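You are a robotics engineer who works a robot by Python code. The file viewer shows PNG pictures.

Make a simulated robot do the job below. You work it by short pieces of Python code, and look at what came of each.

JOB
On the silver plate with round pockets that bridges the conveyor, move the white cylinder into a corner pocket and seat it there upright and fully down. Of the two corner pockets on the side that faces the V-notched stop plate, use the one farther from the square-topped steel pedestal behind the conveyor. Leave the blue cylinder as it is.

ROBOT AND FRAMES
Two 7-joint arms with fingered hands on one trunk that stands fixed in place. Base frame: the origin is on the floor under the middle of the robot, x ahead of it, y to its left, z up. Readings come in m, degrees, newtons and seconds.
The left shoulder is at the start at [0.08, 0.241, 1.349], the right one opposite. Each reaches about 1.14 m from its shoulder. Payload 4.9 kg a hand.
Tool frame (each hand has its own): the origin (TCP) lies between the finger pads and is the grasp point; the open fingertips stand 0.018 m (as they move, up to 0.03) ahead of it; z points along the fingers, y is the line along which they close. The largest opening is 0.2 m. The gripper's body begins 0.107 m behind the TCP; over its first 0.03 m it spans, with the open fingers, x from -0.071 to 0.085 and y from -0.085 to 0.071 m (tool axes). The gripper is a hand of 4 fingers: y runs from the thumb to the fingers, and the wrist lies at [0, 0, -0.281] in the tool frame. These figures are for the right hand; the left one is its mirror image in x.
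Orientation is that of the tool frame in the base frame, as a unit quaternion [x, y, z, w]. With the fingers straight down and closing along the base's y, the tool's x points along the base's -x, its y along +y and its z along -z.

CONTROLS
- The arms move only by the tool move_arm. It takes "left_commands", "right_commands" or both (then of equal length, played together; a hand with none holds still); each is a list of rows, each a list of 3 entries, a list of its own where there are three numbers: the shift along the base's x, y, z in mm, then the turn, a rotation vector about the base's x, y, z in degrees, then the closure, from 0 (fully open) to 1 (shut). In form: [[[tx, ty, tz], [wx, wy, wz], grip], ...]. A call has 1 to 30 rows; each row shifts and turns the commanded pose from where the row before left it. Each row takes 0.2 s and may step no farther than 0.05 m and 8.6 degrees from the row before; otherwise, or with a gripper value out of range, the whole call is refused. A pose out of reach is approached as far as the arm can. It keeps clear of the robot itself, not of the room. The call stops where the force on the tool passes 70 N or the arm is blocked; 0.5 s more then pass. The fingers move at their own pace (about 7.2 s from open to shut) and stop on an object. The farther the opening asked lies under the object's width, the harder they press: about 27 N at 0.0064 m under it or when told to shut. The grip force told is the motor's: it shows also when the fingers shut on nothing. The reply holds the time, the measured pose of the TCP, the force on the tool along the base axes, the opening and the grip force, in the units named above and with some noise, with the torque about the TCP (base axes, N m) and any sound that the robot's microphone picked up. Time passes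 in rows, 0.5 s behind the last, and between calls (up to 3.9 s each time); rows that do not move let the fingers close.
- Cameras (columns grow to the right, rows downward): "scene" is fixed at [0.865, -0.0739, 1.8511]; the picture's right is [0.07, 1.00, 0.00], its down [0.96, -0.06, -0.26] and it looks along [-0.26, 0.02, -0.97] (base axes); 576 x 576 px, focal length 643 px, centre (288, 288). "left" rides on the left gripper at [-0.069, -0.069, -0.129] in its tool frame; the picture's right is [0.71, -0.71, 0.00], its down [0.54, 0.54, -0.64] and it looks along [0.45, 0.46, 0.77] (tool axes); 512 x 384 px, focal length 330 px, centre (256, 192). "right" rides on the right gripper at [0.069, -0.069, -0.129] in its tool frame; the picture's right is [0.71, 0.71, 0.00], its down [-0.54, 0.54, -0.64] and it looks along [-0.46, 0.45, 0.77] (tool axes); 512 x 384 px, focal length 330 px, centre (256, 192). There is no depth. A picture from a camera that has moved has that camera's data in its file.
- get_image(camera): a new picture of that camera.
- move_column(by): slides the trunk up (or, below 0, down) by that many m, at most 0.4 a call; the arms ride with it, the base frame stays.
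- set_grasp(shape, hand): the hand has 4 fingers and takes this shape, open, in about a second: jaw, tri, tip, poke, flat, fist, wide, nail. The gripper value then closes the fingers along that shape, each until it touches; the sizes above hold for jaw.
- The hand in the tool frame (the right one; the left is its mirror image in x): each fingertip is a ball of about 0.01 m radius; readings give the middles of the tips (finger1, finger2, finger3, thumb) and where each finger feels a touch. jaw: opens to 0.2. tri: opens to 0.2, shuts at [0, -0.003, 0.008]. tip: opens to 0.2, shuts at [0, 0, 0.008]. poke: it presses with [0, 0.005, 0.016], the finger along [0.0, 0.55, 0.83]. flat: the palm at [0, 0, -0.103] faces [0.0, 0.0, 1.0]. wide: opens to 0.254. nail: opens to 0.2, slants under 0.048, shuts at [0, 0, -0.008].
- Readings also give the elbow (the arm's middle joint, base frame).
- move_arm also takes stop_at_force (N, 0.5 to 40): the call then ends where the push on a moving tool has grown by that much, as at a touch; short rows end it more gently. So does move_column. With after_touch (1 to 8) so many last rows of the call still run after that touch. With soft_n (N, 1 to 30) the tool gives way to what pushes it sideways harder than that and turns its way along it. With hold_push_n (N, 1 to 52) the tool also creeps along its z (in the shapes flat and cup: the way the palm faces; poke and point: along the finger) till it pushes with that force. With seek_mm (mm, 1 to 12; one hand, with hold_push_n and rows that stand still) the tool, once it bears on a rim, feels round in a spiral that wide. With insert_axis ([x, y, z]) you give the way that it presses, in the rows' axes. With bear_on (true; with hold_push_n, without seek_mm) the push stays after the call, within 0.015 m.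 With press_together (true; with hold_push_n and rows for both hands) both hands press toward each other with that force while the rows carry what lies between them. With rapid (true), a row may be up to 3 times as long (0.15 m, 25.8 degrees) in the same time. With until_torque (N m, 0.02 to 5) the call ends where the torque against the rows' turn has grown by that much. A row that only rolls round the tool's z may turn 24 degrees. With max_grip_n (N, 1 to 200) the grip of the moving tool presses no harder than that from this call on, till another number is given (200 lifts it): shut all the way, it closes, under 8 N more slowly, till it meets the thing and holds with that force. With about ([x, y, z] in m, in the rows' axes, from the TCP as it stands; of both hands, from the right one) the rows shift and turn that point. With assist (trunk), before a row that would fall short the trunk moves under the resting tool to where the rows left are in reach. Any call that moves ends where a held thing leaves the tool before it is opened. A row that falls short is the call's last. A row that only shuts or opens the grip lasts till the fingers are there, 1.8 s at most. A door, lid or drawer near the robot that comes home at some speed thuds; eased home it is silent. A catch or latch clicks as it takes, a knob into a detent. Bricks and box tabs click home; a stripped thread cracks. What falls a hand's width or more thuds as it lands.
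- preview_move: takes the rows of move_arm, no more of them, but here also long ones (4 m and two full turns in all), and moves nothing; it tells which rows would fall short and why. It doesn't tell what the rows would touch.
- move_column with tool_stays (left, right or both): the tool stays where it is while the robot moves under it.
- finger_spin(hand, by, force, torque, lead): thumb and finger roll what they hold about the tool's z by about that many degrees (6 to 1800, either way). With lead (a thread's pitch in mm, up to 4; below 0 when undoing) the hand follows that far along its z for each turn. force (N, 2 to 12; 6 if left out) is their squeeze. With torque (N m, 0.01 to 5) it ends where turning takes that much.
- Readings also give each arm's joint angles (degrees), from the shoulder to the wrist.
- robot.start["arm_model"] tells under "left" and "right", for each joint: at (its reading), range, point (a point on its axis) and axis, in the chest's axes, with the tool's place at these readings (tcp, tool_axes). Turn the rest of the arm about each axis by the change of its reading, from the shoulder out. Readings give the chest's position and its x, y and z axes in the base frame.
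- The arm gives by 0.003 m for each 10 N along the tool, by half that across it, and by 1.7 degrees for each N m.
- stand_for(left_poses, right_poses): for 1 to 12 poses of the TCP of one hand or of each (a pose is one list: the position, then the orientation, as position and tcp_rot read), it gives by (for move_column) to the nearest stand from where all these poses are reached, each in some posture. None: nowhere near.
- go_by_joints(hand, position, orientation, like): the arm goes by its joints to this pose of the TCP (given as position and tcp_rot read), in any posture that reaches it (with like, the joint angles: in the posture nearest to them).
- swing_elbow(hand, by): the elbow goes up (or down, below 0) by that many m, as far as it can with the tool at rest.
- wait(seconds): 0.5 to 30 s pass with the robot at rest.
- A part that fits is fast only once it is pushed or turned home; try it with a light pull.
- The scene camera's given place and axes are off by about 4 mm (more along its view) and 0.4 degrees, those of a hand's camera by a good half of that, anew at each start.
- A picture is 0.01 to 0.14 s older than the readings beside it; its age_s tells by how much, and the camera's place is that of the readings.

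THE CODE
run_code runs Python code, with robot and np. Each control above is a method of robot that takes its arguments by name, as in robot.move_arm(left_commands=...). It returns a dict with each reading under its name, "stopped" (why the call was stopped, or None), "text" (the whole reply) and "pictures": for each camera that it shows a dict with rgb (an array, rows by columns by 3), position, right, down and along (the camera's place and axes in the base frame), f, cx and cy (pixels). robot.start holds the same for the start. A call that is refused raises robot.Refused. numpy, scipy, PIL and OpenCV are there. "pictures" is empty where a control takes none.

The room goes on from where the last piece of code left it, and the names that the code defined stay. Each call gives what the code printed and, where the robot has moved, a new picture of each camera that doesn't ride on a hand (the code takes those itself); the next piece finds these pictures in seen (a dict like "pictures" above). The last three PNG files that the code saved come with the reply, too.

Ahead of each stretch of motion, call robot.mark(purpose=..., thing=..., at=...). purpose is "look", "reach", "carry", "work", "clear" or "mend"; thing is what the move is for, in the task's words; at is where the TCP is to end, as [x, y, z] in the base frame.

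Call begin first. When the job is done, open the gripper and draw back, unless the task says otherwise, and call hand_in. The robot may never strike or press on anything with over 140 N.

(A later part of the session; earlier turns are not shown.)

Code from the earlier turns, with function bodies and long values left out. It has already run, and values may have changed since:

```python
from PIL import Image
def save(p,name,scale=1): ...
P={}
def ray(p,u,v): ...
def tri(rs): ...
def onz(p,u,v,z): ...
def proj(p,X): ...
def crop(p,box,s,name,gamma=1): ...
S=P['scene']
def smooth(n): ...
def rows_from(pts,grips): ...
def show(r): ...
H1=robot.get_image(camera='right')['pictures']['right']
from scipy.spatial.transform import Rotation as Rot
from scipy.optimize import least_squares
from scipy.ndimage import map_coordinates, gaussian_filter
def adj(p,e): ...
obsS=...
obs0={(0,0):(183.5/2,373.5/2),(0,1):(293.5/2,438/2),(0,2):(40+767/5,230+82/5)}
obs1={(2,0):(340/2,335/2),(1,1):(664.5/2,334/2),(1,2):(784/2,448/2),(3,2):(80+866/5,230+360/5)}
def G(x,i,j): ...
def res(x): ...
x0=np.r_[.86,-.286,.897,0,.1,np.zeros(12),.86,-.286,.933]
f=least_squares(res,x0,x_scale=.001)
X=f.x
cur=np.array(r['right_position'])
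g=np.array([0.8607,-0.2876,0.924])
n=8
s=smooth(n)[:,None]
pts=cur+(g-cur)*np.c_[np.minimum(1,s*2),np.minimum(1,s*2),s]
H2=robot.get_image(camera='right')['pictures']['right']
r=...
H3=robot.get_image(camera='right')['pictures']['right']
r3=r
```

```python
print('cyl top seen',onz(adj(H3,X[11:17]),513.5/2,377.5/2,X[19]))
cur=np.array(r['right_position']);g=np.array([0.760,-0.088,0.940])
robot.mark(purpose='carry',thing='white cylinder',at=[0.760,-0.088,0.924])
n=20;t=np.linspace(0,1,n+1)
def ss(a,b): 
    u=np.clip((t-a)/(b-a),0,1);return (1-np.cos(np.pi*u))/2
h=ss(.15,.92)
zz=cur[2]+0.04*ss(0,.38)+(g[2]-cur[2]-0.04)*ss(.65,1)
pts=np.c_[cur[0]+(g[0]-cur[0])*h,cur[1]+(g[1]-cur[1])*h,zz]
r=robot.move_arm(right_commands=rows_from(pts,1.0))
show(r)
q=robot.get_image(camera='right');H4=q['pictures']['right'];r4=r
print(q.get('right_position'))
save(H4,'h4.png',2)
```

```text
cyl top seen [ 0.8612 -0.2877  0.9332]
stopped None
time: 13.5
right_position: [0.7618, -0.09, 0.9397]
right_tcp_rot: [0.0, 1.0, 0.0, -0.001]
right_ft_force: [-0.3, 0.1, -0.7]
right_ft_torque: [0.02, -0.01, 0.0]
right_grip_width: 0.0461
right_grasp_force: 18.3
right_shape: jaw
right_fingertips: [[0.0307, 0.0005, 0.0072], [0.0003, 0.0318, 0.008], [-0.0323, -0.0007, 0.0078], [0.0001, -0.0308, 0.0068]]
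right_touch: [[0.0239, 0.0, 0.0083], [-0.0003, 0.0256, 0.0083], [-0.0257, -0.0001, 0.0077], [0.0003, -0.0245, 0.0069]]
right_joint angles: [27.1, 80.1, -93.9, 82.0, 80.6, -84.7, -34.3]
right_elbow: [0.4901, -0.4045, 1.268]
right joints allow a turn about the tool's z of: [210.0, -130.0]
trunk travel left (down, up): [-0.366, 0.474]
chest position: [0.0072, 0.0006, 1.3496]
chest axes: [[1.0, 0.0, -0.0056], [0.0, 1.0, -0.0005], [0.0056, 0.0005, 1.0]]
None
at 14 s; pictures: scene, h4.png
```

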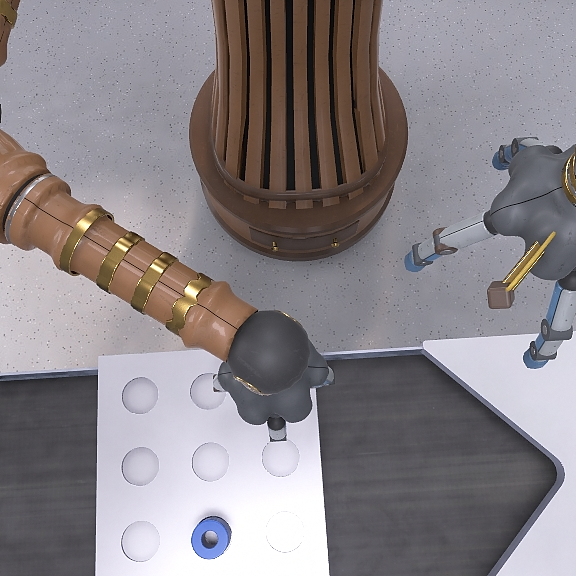

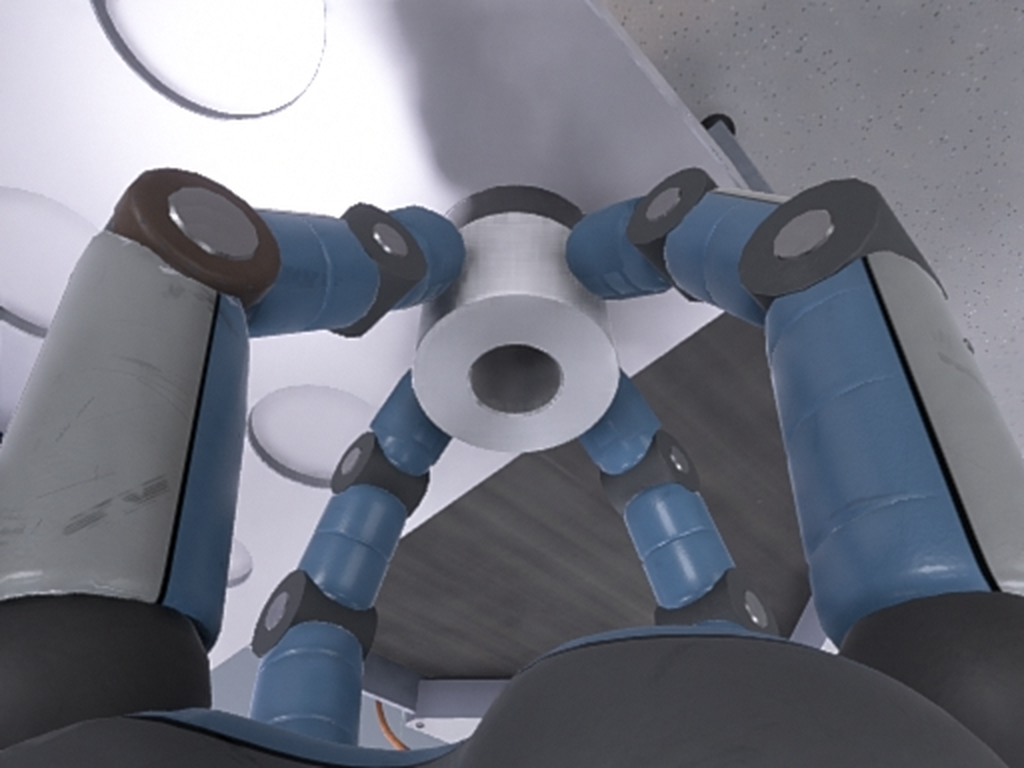

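```python
from PIL import ImageDraw
def circ(c,rad,n=60):
    a=np.linspace(0,2*np.pi,n);return np.asarray(c)+np.c_[np.cos(a),np.sin(a),0*a]*rad
def overlay(p,items,box,s,name,gamma=1):
    a=np.asarray(p['rgb']).astype(np.uint8)
    a=(255*(a/255.)**gamma).astype(np.uint8)
    im=Image.fromarray(a).crop(box);im=im.resize((im.width*s,im.height*s),Image.BICUBIC);d=ImageDraw.Draw(im)
    for pts,col in items:
        for u,v in (proj(p,pts)-box[:2])*s: d.ellipse([u-1.5,v-1.5,u+1.5,v+1.5],fill=col)
    im.save(name)
A4=adj(H4,X[11:17])
ztop=X[19]+r4['right_position'][2]-r3['right_position'][2]
ct=onz(A4,515.5/2,379/2,ztop);print('cyl top',ct,'pocket',G(X,0,2))
items=[(circ(G(X,i,j),.027),'red') for i in range(3) for j in range(3)]+[(circ(ct,.025),'lime'),(circ(ct-[0,0,.04],.025),'cyan')]
overlay(A4,items,(0,0,340,300),3,'o1.png')
overlay(A4,items,(190,75,325,235),7,'o2.png')
A3=adj(H3,X[11:17]);c3=onz(A3,513.5/2,377.5/2,X[19])
overlay(A3,[(circ(G(X,i,j),.027),'red') for i in range(3) for j in range(3)]+[(circ(c3,.025),'lime'),(circ(c3-[0,0,.04],.025),'cyan')],(100,0,512,300),3,'o3.png')
print(H4['position'],H3['position'])
```

```text
cyl top [ 0.7614 -0.0882  0.9488] pocket [ 0.7611 -0.0878  0.8963]
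[ 0.6927 -0.1594  1.0684] [ 0.7916 -0.3587  1.0536]
at 14 s; pictures: o1.png, o2.png, o3.png
```

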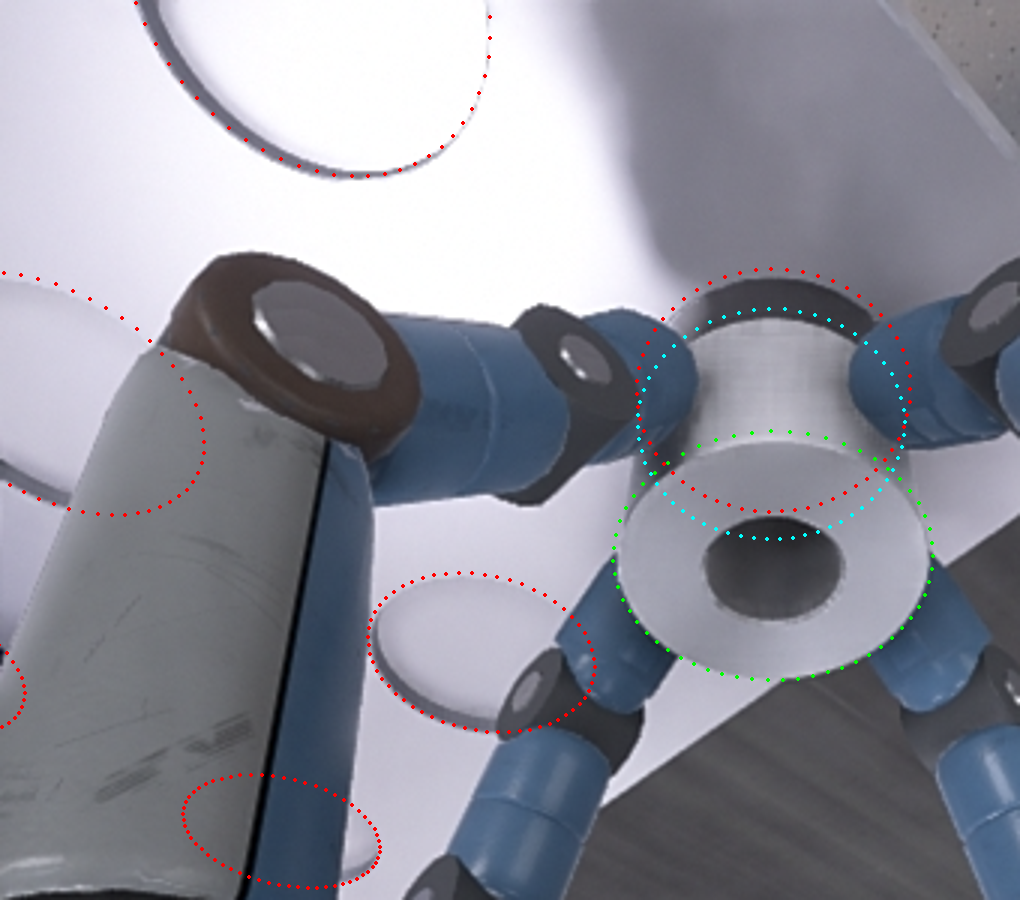

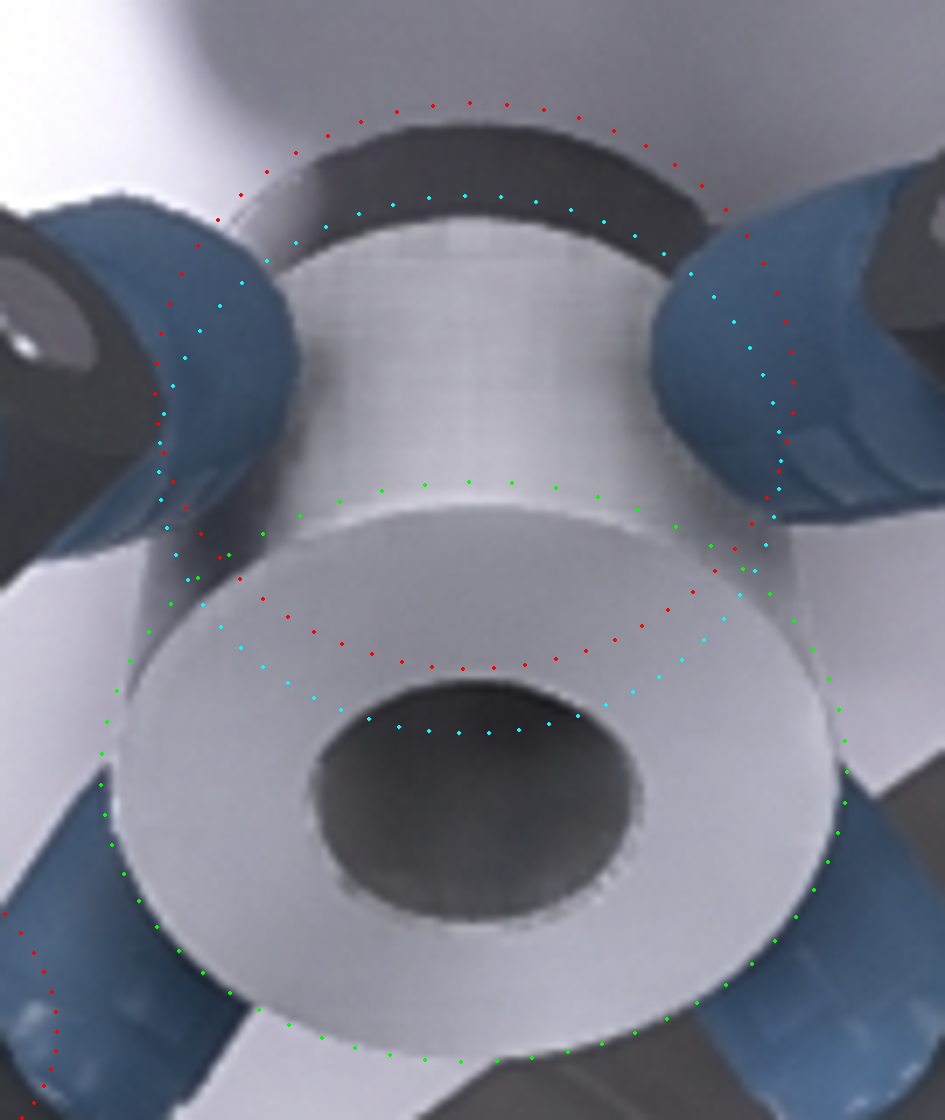

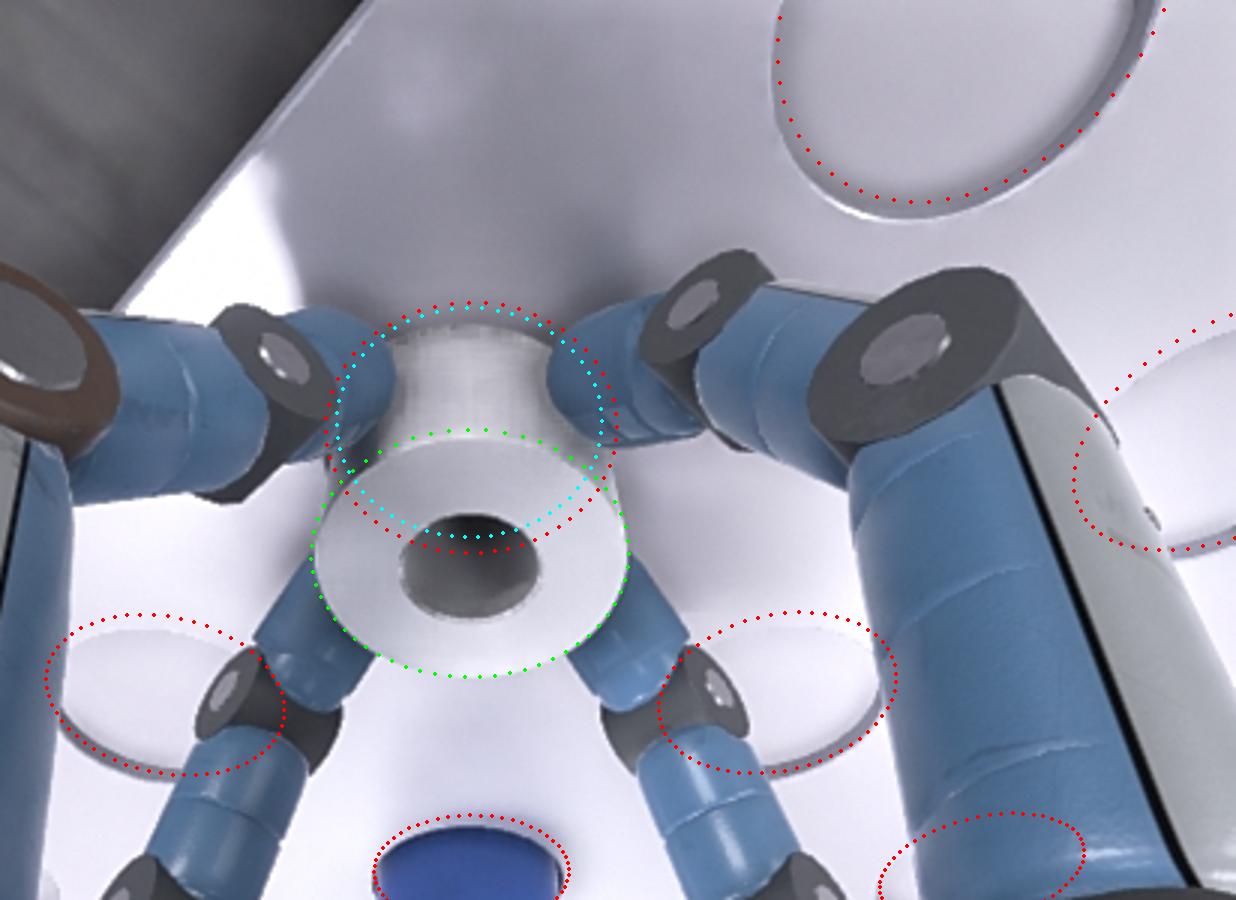

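```python
import cv2
def edgepts(p,c,rad,w=6,sign=1,n=120,mask=None,thr=2):
    gimg=gaussian_filter(np.asarray(p['rgb']).astype(float).mean(2),0.7)
    uv=proj(p,circ(c,rad,n));uv2=proj(p,circ(c,rad+.001,n));tn=np.gradient(uv,axis=0);nr=np.c_[tn[:,1],-tn[:,0]];nr/=np.linalg.norm(nr,axis=1)[:,None];nr*=np.sign((nr*(uv2-uv)).sum(1))[:,None]
    out=[];ts=np.arange(-w,w+.01,.1)
    for a,b in zip(uv,nr):
        q=a+ts[:,None]*b
        if q.min()<1 or q[:,0].max()>510 or q[:,1].max()>382: continue
        if mask is not None and mask[q[:,1].astype(int),q[:,0].astype(int)].any(): continue
        v=map_coordinates(gimg,[q[:,1]-.5,q[:,0]-.5],order=3);gr=np.gradient(v,.1);gr=np.abs(gr) if sign==0 else gr*sign
        k=gr.argmax()
        if gr[k]>thr and 0<k<len(ts)-1: out.append(q[k])
    return np.array(out).reshape(-1,2)
mask=np.zeros((384,512),np.uint8)
for poly in [[(0,440),(100,225),(135,165),(200,165),(260,202),(430,200),(468,240),(455,295),(360,340),(252,342),(225,630),(215,768),(0,768)],
 [(1024,490),(950,285),(870,175),(780,190),(690,162),(590,205),(562,250),(600,302),(700,302),(762,330),(810,620),(1024,768)],
 [(410,365),(455,440),(380,610),(365,768),(245,768),(250,630),(328,470)],[(620,365),(575,440),(650,610),(520,660),(460,768),(800,768),(785,620),(702,470)]]:
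    cv2.fillPoly(mask,[(np.array(poly)/2).astype(np.int32)],1)
def fitgrid(A):
    t=np.zeros(3);rad=.0265
    for it,w in enumerate([7,3,2.5]):
        B=dict(A);B['position']=A['position']+t
        E={(i,j):edgepts(B,G(X,i,j),rad,w=w,mask=mask) for i in range(3) for j in range(3) if (i,j)!=(2,1) and (G(X,i,j)-B['position'])@B['along']>.05}
        def rs(x):
            B=dict(A);B['position']=A['position']+x[:3]
            return np.array([np.linalg.norm(onz(B,u,v,X[2])-G(X,*k))-x[3] for k,e in E.items() for u,v in e])*1000
        f=least_squares(rs,np.r_[t,rad],loss='cauchy',f_scale=.2,x_scale=.001);t=f.x[:3];rad=f.x[3]
    B=dict(A);B['position']=A['position']+t
    print('t',t,'rad',rad,'n',{k:len(e) for k,e in E.items() if len(e)},'mad',np.median(np.abs(f.fun)))
    return B,rad
B3,rad=fitgrid(A3);B4,rad=fitgrid(A4)
d3=B3['position']-G(X,1,0);d4=B4['position']-G(X,0,2);print(d3,d4,d4-d3)
def fithole(B,c,z):
    e=edgepts(B,[c[0],c[1],z],.011,w=4)
    pts=np.array([onz(B,u,v,z) for u,v in e])
    f=least_squares(lambda x:(np.linalg.norm(pts[:,:2]-x[:2],axis=1)-x[2])*1000,np.r_[c[:2],.011],loss='cauchy',f_scale=.2,x_scale=.001);return f.x
for hh in [.035,.037,.039]:
    z3=X[2]+hh;z4=z3+(d4-d3)[2]
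    print(hh,fithole(B3,onz(B3,513.5/2,377.5/2,z3),z3)-np.r_[G(X,1,0)[:2],0],fithole(B4,onz(B4,515.5/2,379/2,z4),z4)-np.r_[G(X,0,2)[:2],0])
z4=X[2]+.037+(d4-d3)[2];c=fithole(B4,onz(B4,515.5/2,379/2,z4),z4);ct=np.r_[c[:2],z4]
overlay(B4,[(circ(G(X,i,j),rad),'red') for i in range(3) for j in range(3)]+[(circ(ct,.0245),'lime'),(circ(ct-[0,0,.04],.0245),'cyan')],(0,0,340,300),3,'o1.png')
```

```text
t [-0.0029 -0.0012 -0.0007] rad 0.02647052295361336 n {(0, 0): 66, (0, 1): 21, (1, 0): 23, (1, 1): 39, (1, 2): 32, (2, 0): 46} mad 0.155262691829465
t [-0.0015 -0.0008  0.001 ] rad 0.02667166548527717 n {(0, 1): 60, (0, 2): 45, (1, 1): 28, (1, 2): 63, (2, 2): 30} mad 0.16421532690425594
[-0.0723 -0.0716  0.1575] [-0.0703 -0.0718  0.174 ] [ 0.002  -0.0002  0.0165]
0.035 [-0.0014 -0.0001  0.0108] [0.0002 0.0002 0.0108]
0.037 [-0.0025 -0.0013  0.0107] [-0.0009 -0.001   0.0106]
0.039 [-0.0037 -0.0025  0.0105] [-0.0021 -0.0022  0.0105]
at 14 s; pictures: o1.png
```

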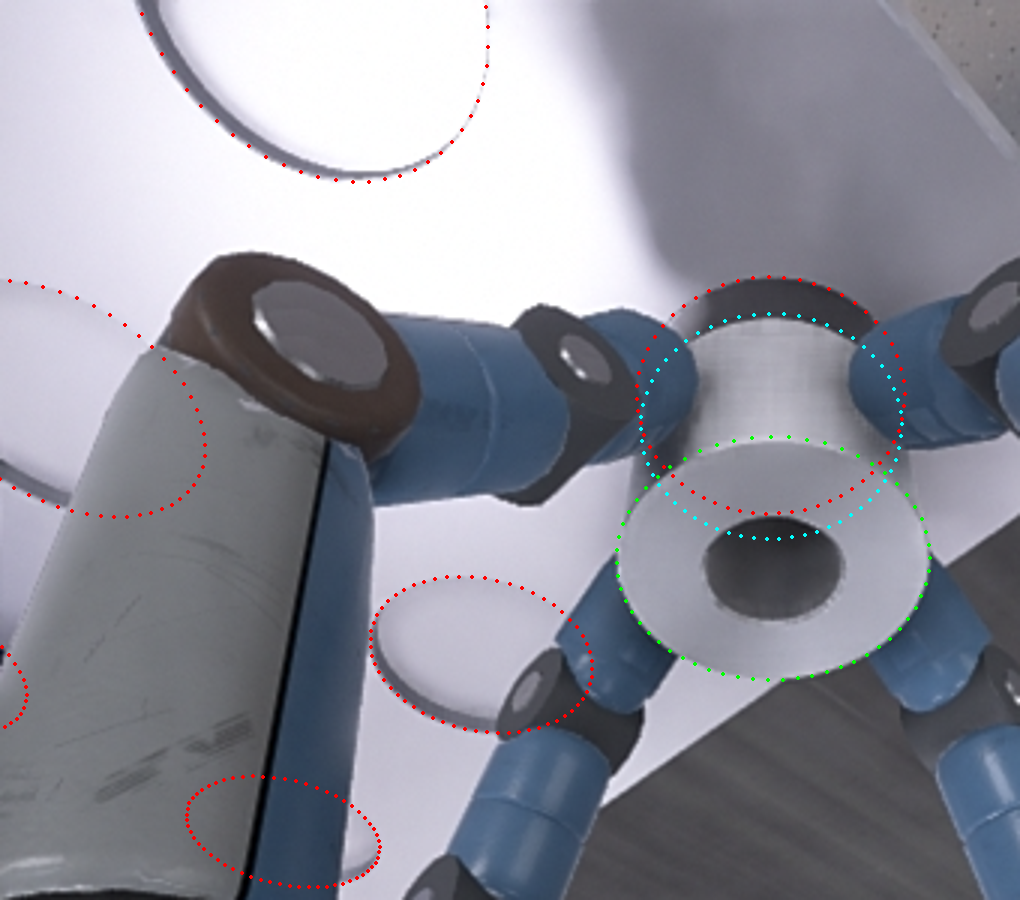

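```python
B2,_=fitgrid(adj(H2,X[11:17]))
for hh in [.034,.035,.036,.037]:
    z=X[2]+hh;print(hh,fithole(B2,onz(B2,511/2,371/2,z),z)-np.r_[G(X,1,0)[:2],0])
robot.mark(purpose='carry',thing='white cylinder',at=[0.761,-0.089,0.923])
r=robot.move_arm(right_commands=[[[0,0,-d],[0,0,0],1.0] for d in [3,4,3,2,1.5,1.5,1,1,1,1,1]],stop_at_force=5)
show(r)
H5=robot.get_image(camera='right')['pictures']['right'];r5=r
save(H5,'h5.png',2)
B5,_=fitgrid(adj(H5,X[11:17]));print(B5['position']-G(X,0,2),d3)
z=X[2]+.035;print(fithole(B5,onz(B5,515.5/2,379/2,z),z)-np.r_[G(X,0,2)[:2],0])
```

```text
t [-0.0034 -0.0008 -0.0002] rad 0.026512369307473915 n {(0, 0): 63, (0, 1): 12, (1, 0): 38, (1, 1): 24, (1, 2): 32, (2, 0): 45} mad 0.1080106278017693
0.034 [-0.001   0.0006  0.0109]
0.035 [-0.0016  0.0001  0.0109]
0.036 [-0.0021 -0.0005  0.0108]
0.037 [-0.0027 -0.0011  0.0107]
stopped stopped in row 11 (right hand): the force on the tool changed by as much as was asked; the commanded pose now lies on the row's line, as far along as the tool got
time: 16.2
right_position: [0.7597, -0.0878, 0.9224]
right_tcp_rot: [0.0, 1.0, 0.0, -0.001]
right_ft_force: [0.3, -0.4, 0.2]
right_ft_torque: [0.01, 0.01, -0.01]
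right_grip_width: 0.0461
right_grasp_force: 17.9
right_shape: jaw
right_fingertips: [[0.0307, 0.0005, 0.0072], [0.0003, 0.0318, 0.008], [-0.0323, -0.0007, 0.0078], [0.0001, -0.0308, 0.0068]]
right_touch: [[0.0239, 0.0, 0.0078], [0.0004, 0.0252, 0.0072], [-0.0261, 0.0, 0.0078], [0.0, -0.0234, 0.0067]]
right_joint angles: [27.0, 78.9, -94.4, 81.5, 79.4, -83.9, -34.5]
right_elbow: [0.4857, -0.4003, 1.2585]
right joints allow a turn about the tool's z of: [210.0, -130.0]
trunk travel left (down, up): [-0.366, 0.474]
chest position: [0.007, 0.0007, 1.3496]
chest axes: [[1.0, 0.0, -0.0055], [0.0, 1.0, -0.0005], [0.0055, 0.0005, 1.0]]
stopped in row 11 (right hand): the force on the tool changed by as much as was asked; the commanded pose now lies on the row's line, as far along as the tool got
t [-0.0022 -0.0016 -0.0001] rad 0.026650631680894425 n {(0, 1): 64, (0, 2): 47, (1, 1): 18, (1, 2): 47, (2, 2): 20} mad 0.1715482044028927
[-0.071  -0.0713  0.1577] [-0.0723 -0.0716  0.1575]
[0.0001 0.0009 0.0109]
at 16 s; pictures: scene, h5.png
```

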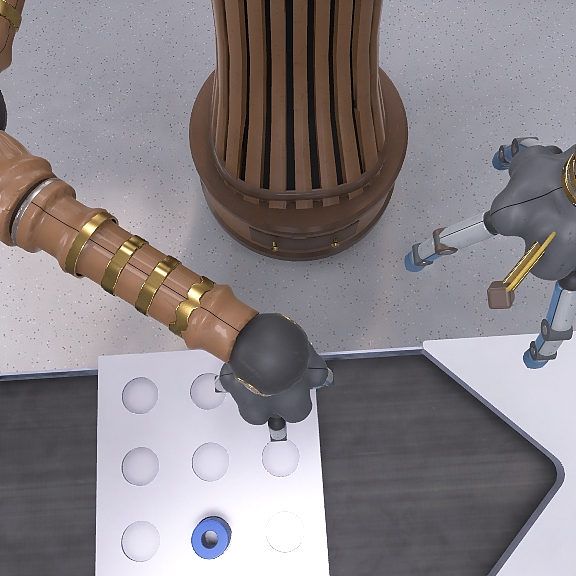

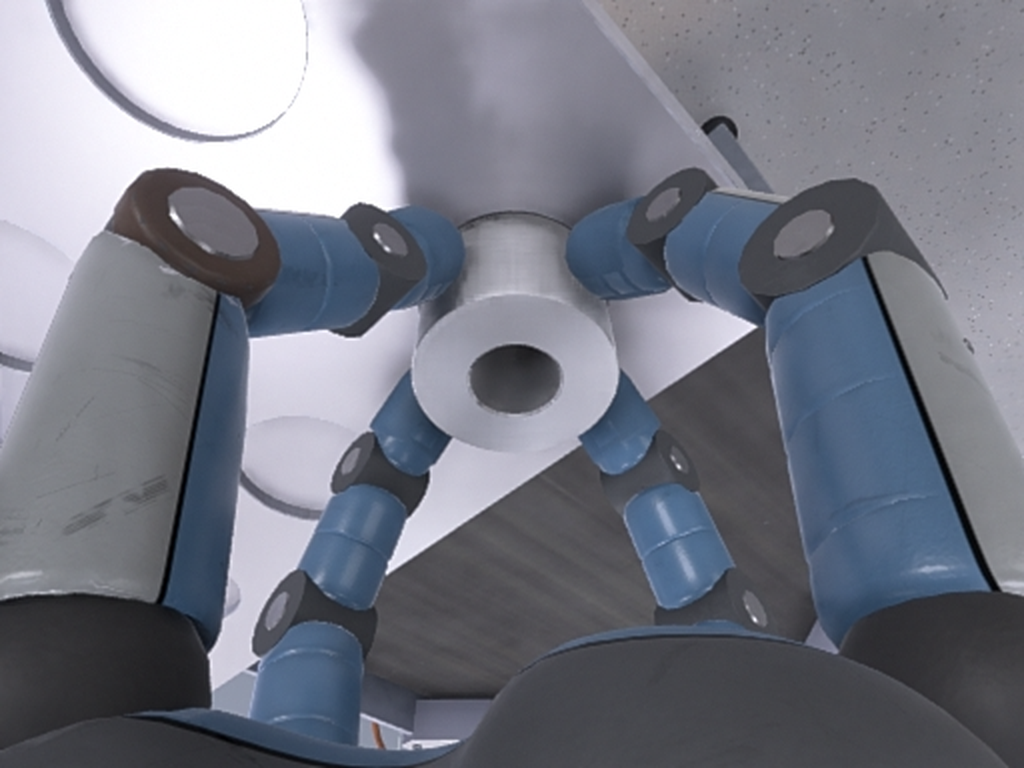

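```python
cur=np.array(r['right_position']);g=np.array([0.58,-0.24,1.10])
robot.mark(purpose='clear',thing='white cylinder',at=[float(v) for v in g])
n=16;t=np.linspace(0,1,n+1)
h=ss(.3,1)
pts=np.c_[cur[0]+(g[0]-cur[0])*h,cur[1]+(g[1]-cur[1])*h,cur[2]+(g[2]-cur[2])*ss(0,.85)]
rows=[[[0,0,0],[0,0,0],0.6]]+rows_from(pts,np.linspace(.6,.17,n+1)[1:])
r=robot.move_arm(right_commands=rows)
show(r)
H6=robot.get_image(camera='right')['pictures']['right'];save(H6,'h6.png',2)
S6=robot.get_image(camera='scene')['pictures']['scene']
crop(S6,(170,330,330,490),7,'c2.png',2)
SA=adj(S6,X[5:11])
overlay(SA,[(circ(G(X,0,2),.0266),'red'),(circ(G(X,0,2)+[0,0,.035],.0245),'lime'),(circ(G(X,2,1)+[0,0,.035],.0245),'lime')],(170,340,330,576),5,'o1.png')
```

```text
stopped None
time: 21.1
right_position: [0.5825, -0.2416, 1.1011]
right_tcp_rot: [0.0, 1.0, 0.001, -0.001]
right_ft_force: [0.0, -0.3, 0.4]
right_ft_torque: [-0.01, -0.03, 0.0]
right_grip_width: 0.1599
right_grasp_force: 0.0
right_shape: jaw
right_fingertips: [[0.0921, 0.0005, 0.0076], [-0.0006, 0.0918, 0.0083], [-0.0919, 0.0, 0.0094], [-0.0001, -0.0916, 0.0069]]
right_joint angles: [56.9, 87.6, -84.0, 121.0, 90.9, -96.3, -26.0]
right_elbow: [0.3558, -0.5924, 1.3378]
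right joints allow a turn about the tool's z of: [200.0, -140.0]
trunk travel left (down, up): [-0.366, 0.474]
chest position: [0.0066, 0.0006, 1.3524]
chest axes: [[1.0, 0.0, -0.0048], [0.0, 1.0, 0.0003], [0.0048, -0.0003, 1.0]]
at 21 s; pictures: scene, h6.png, c2.png, o1.png
```

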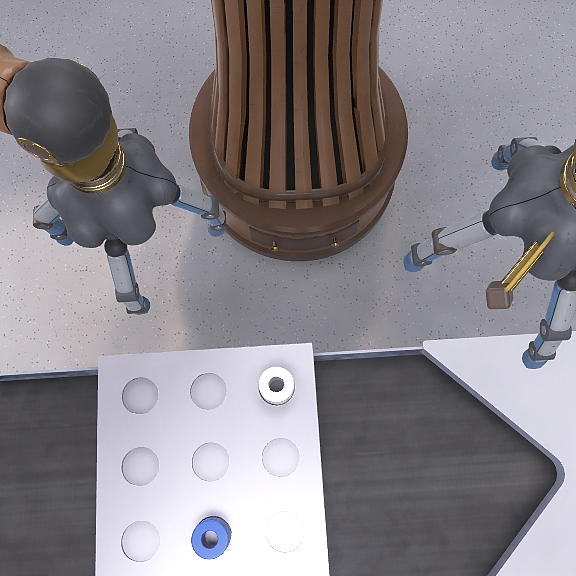

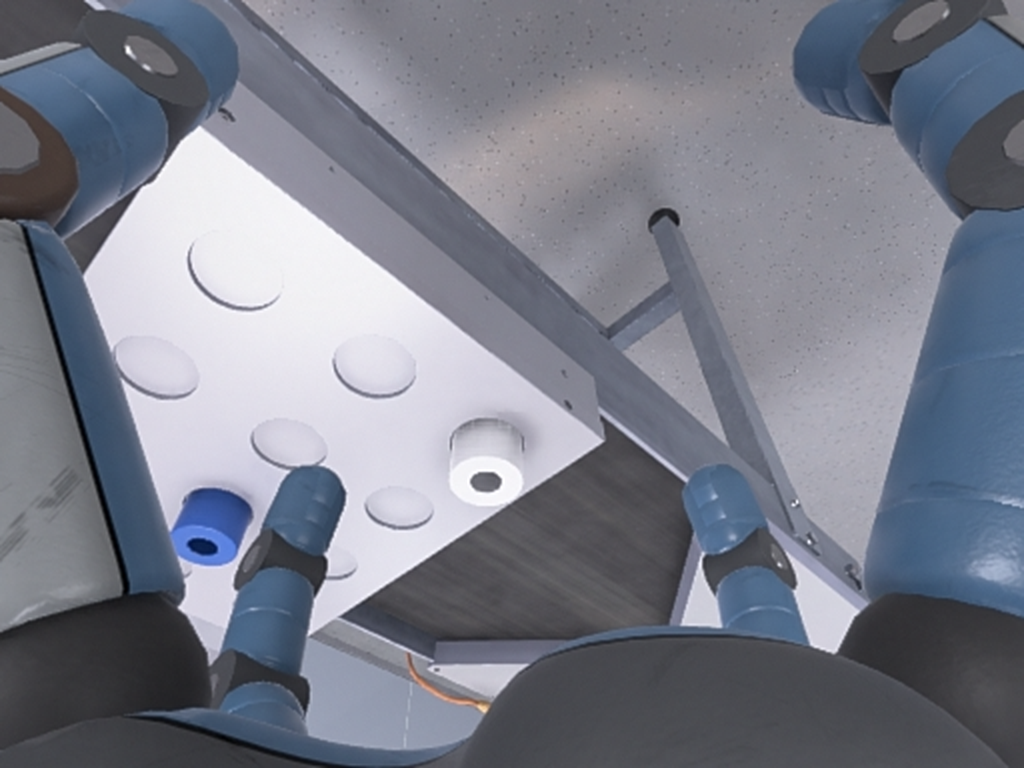

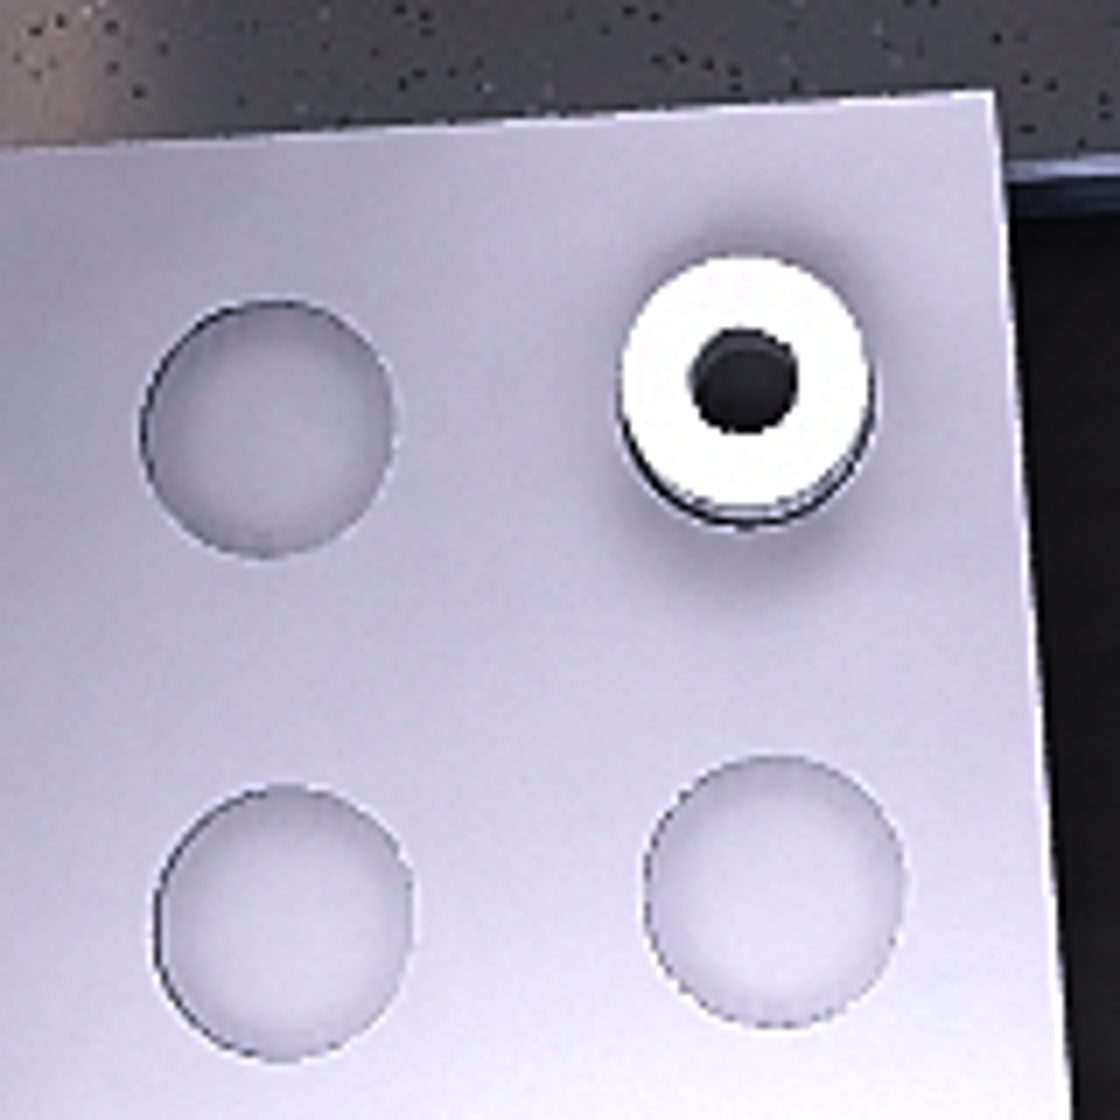

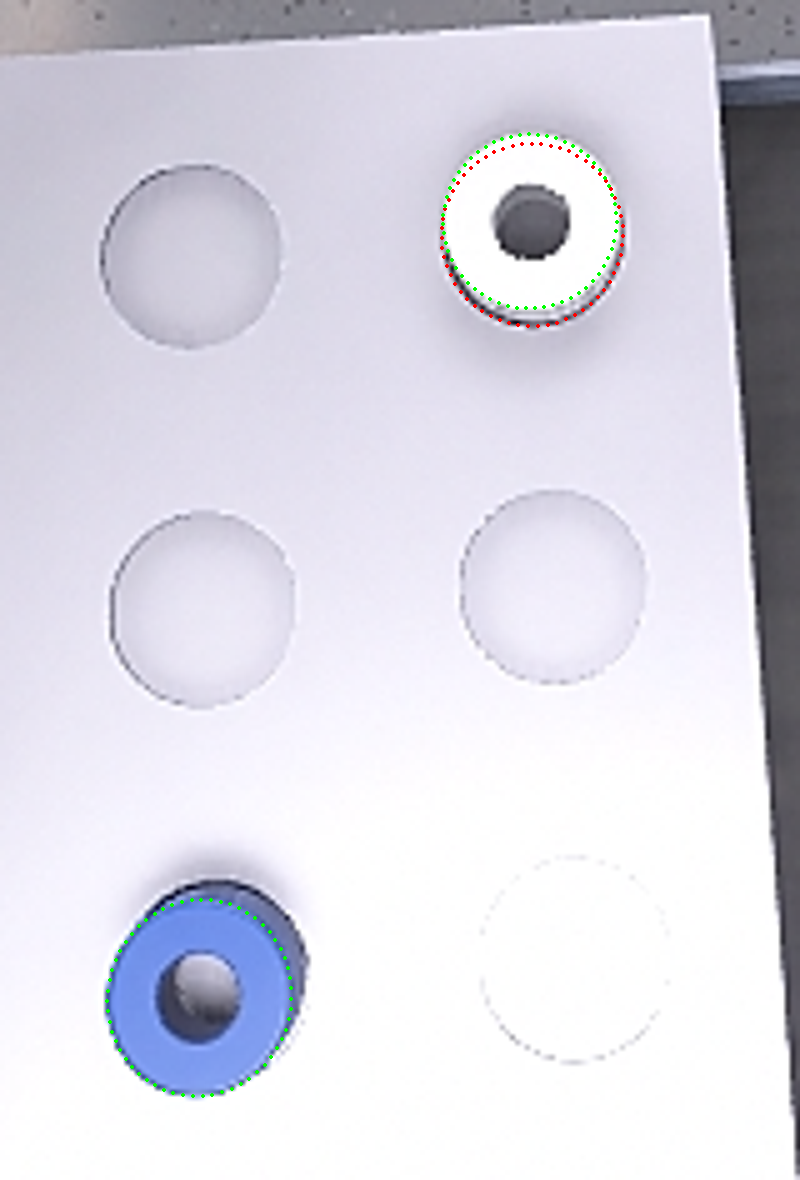

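Request:
hand_in()

```text
Handed in.
```

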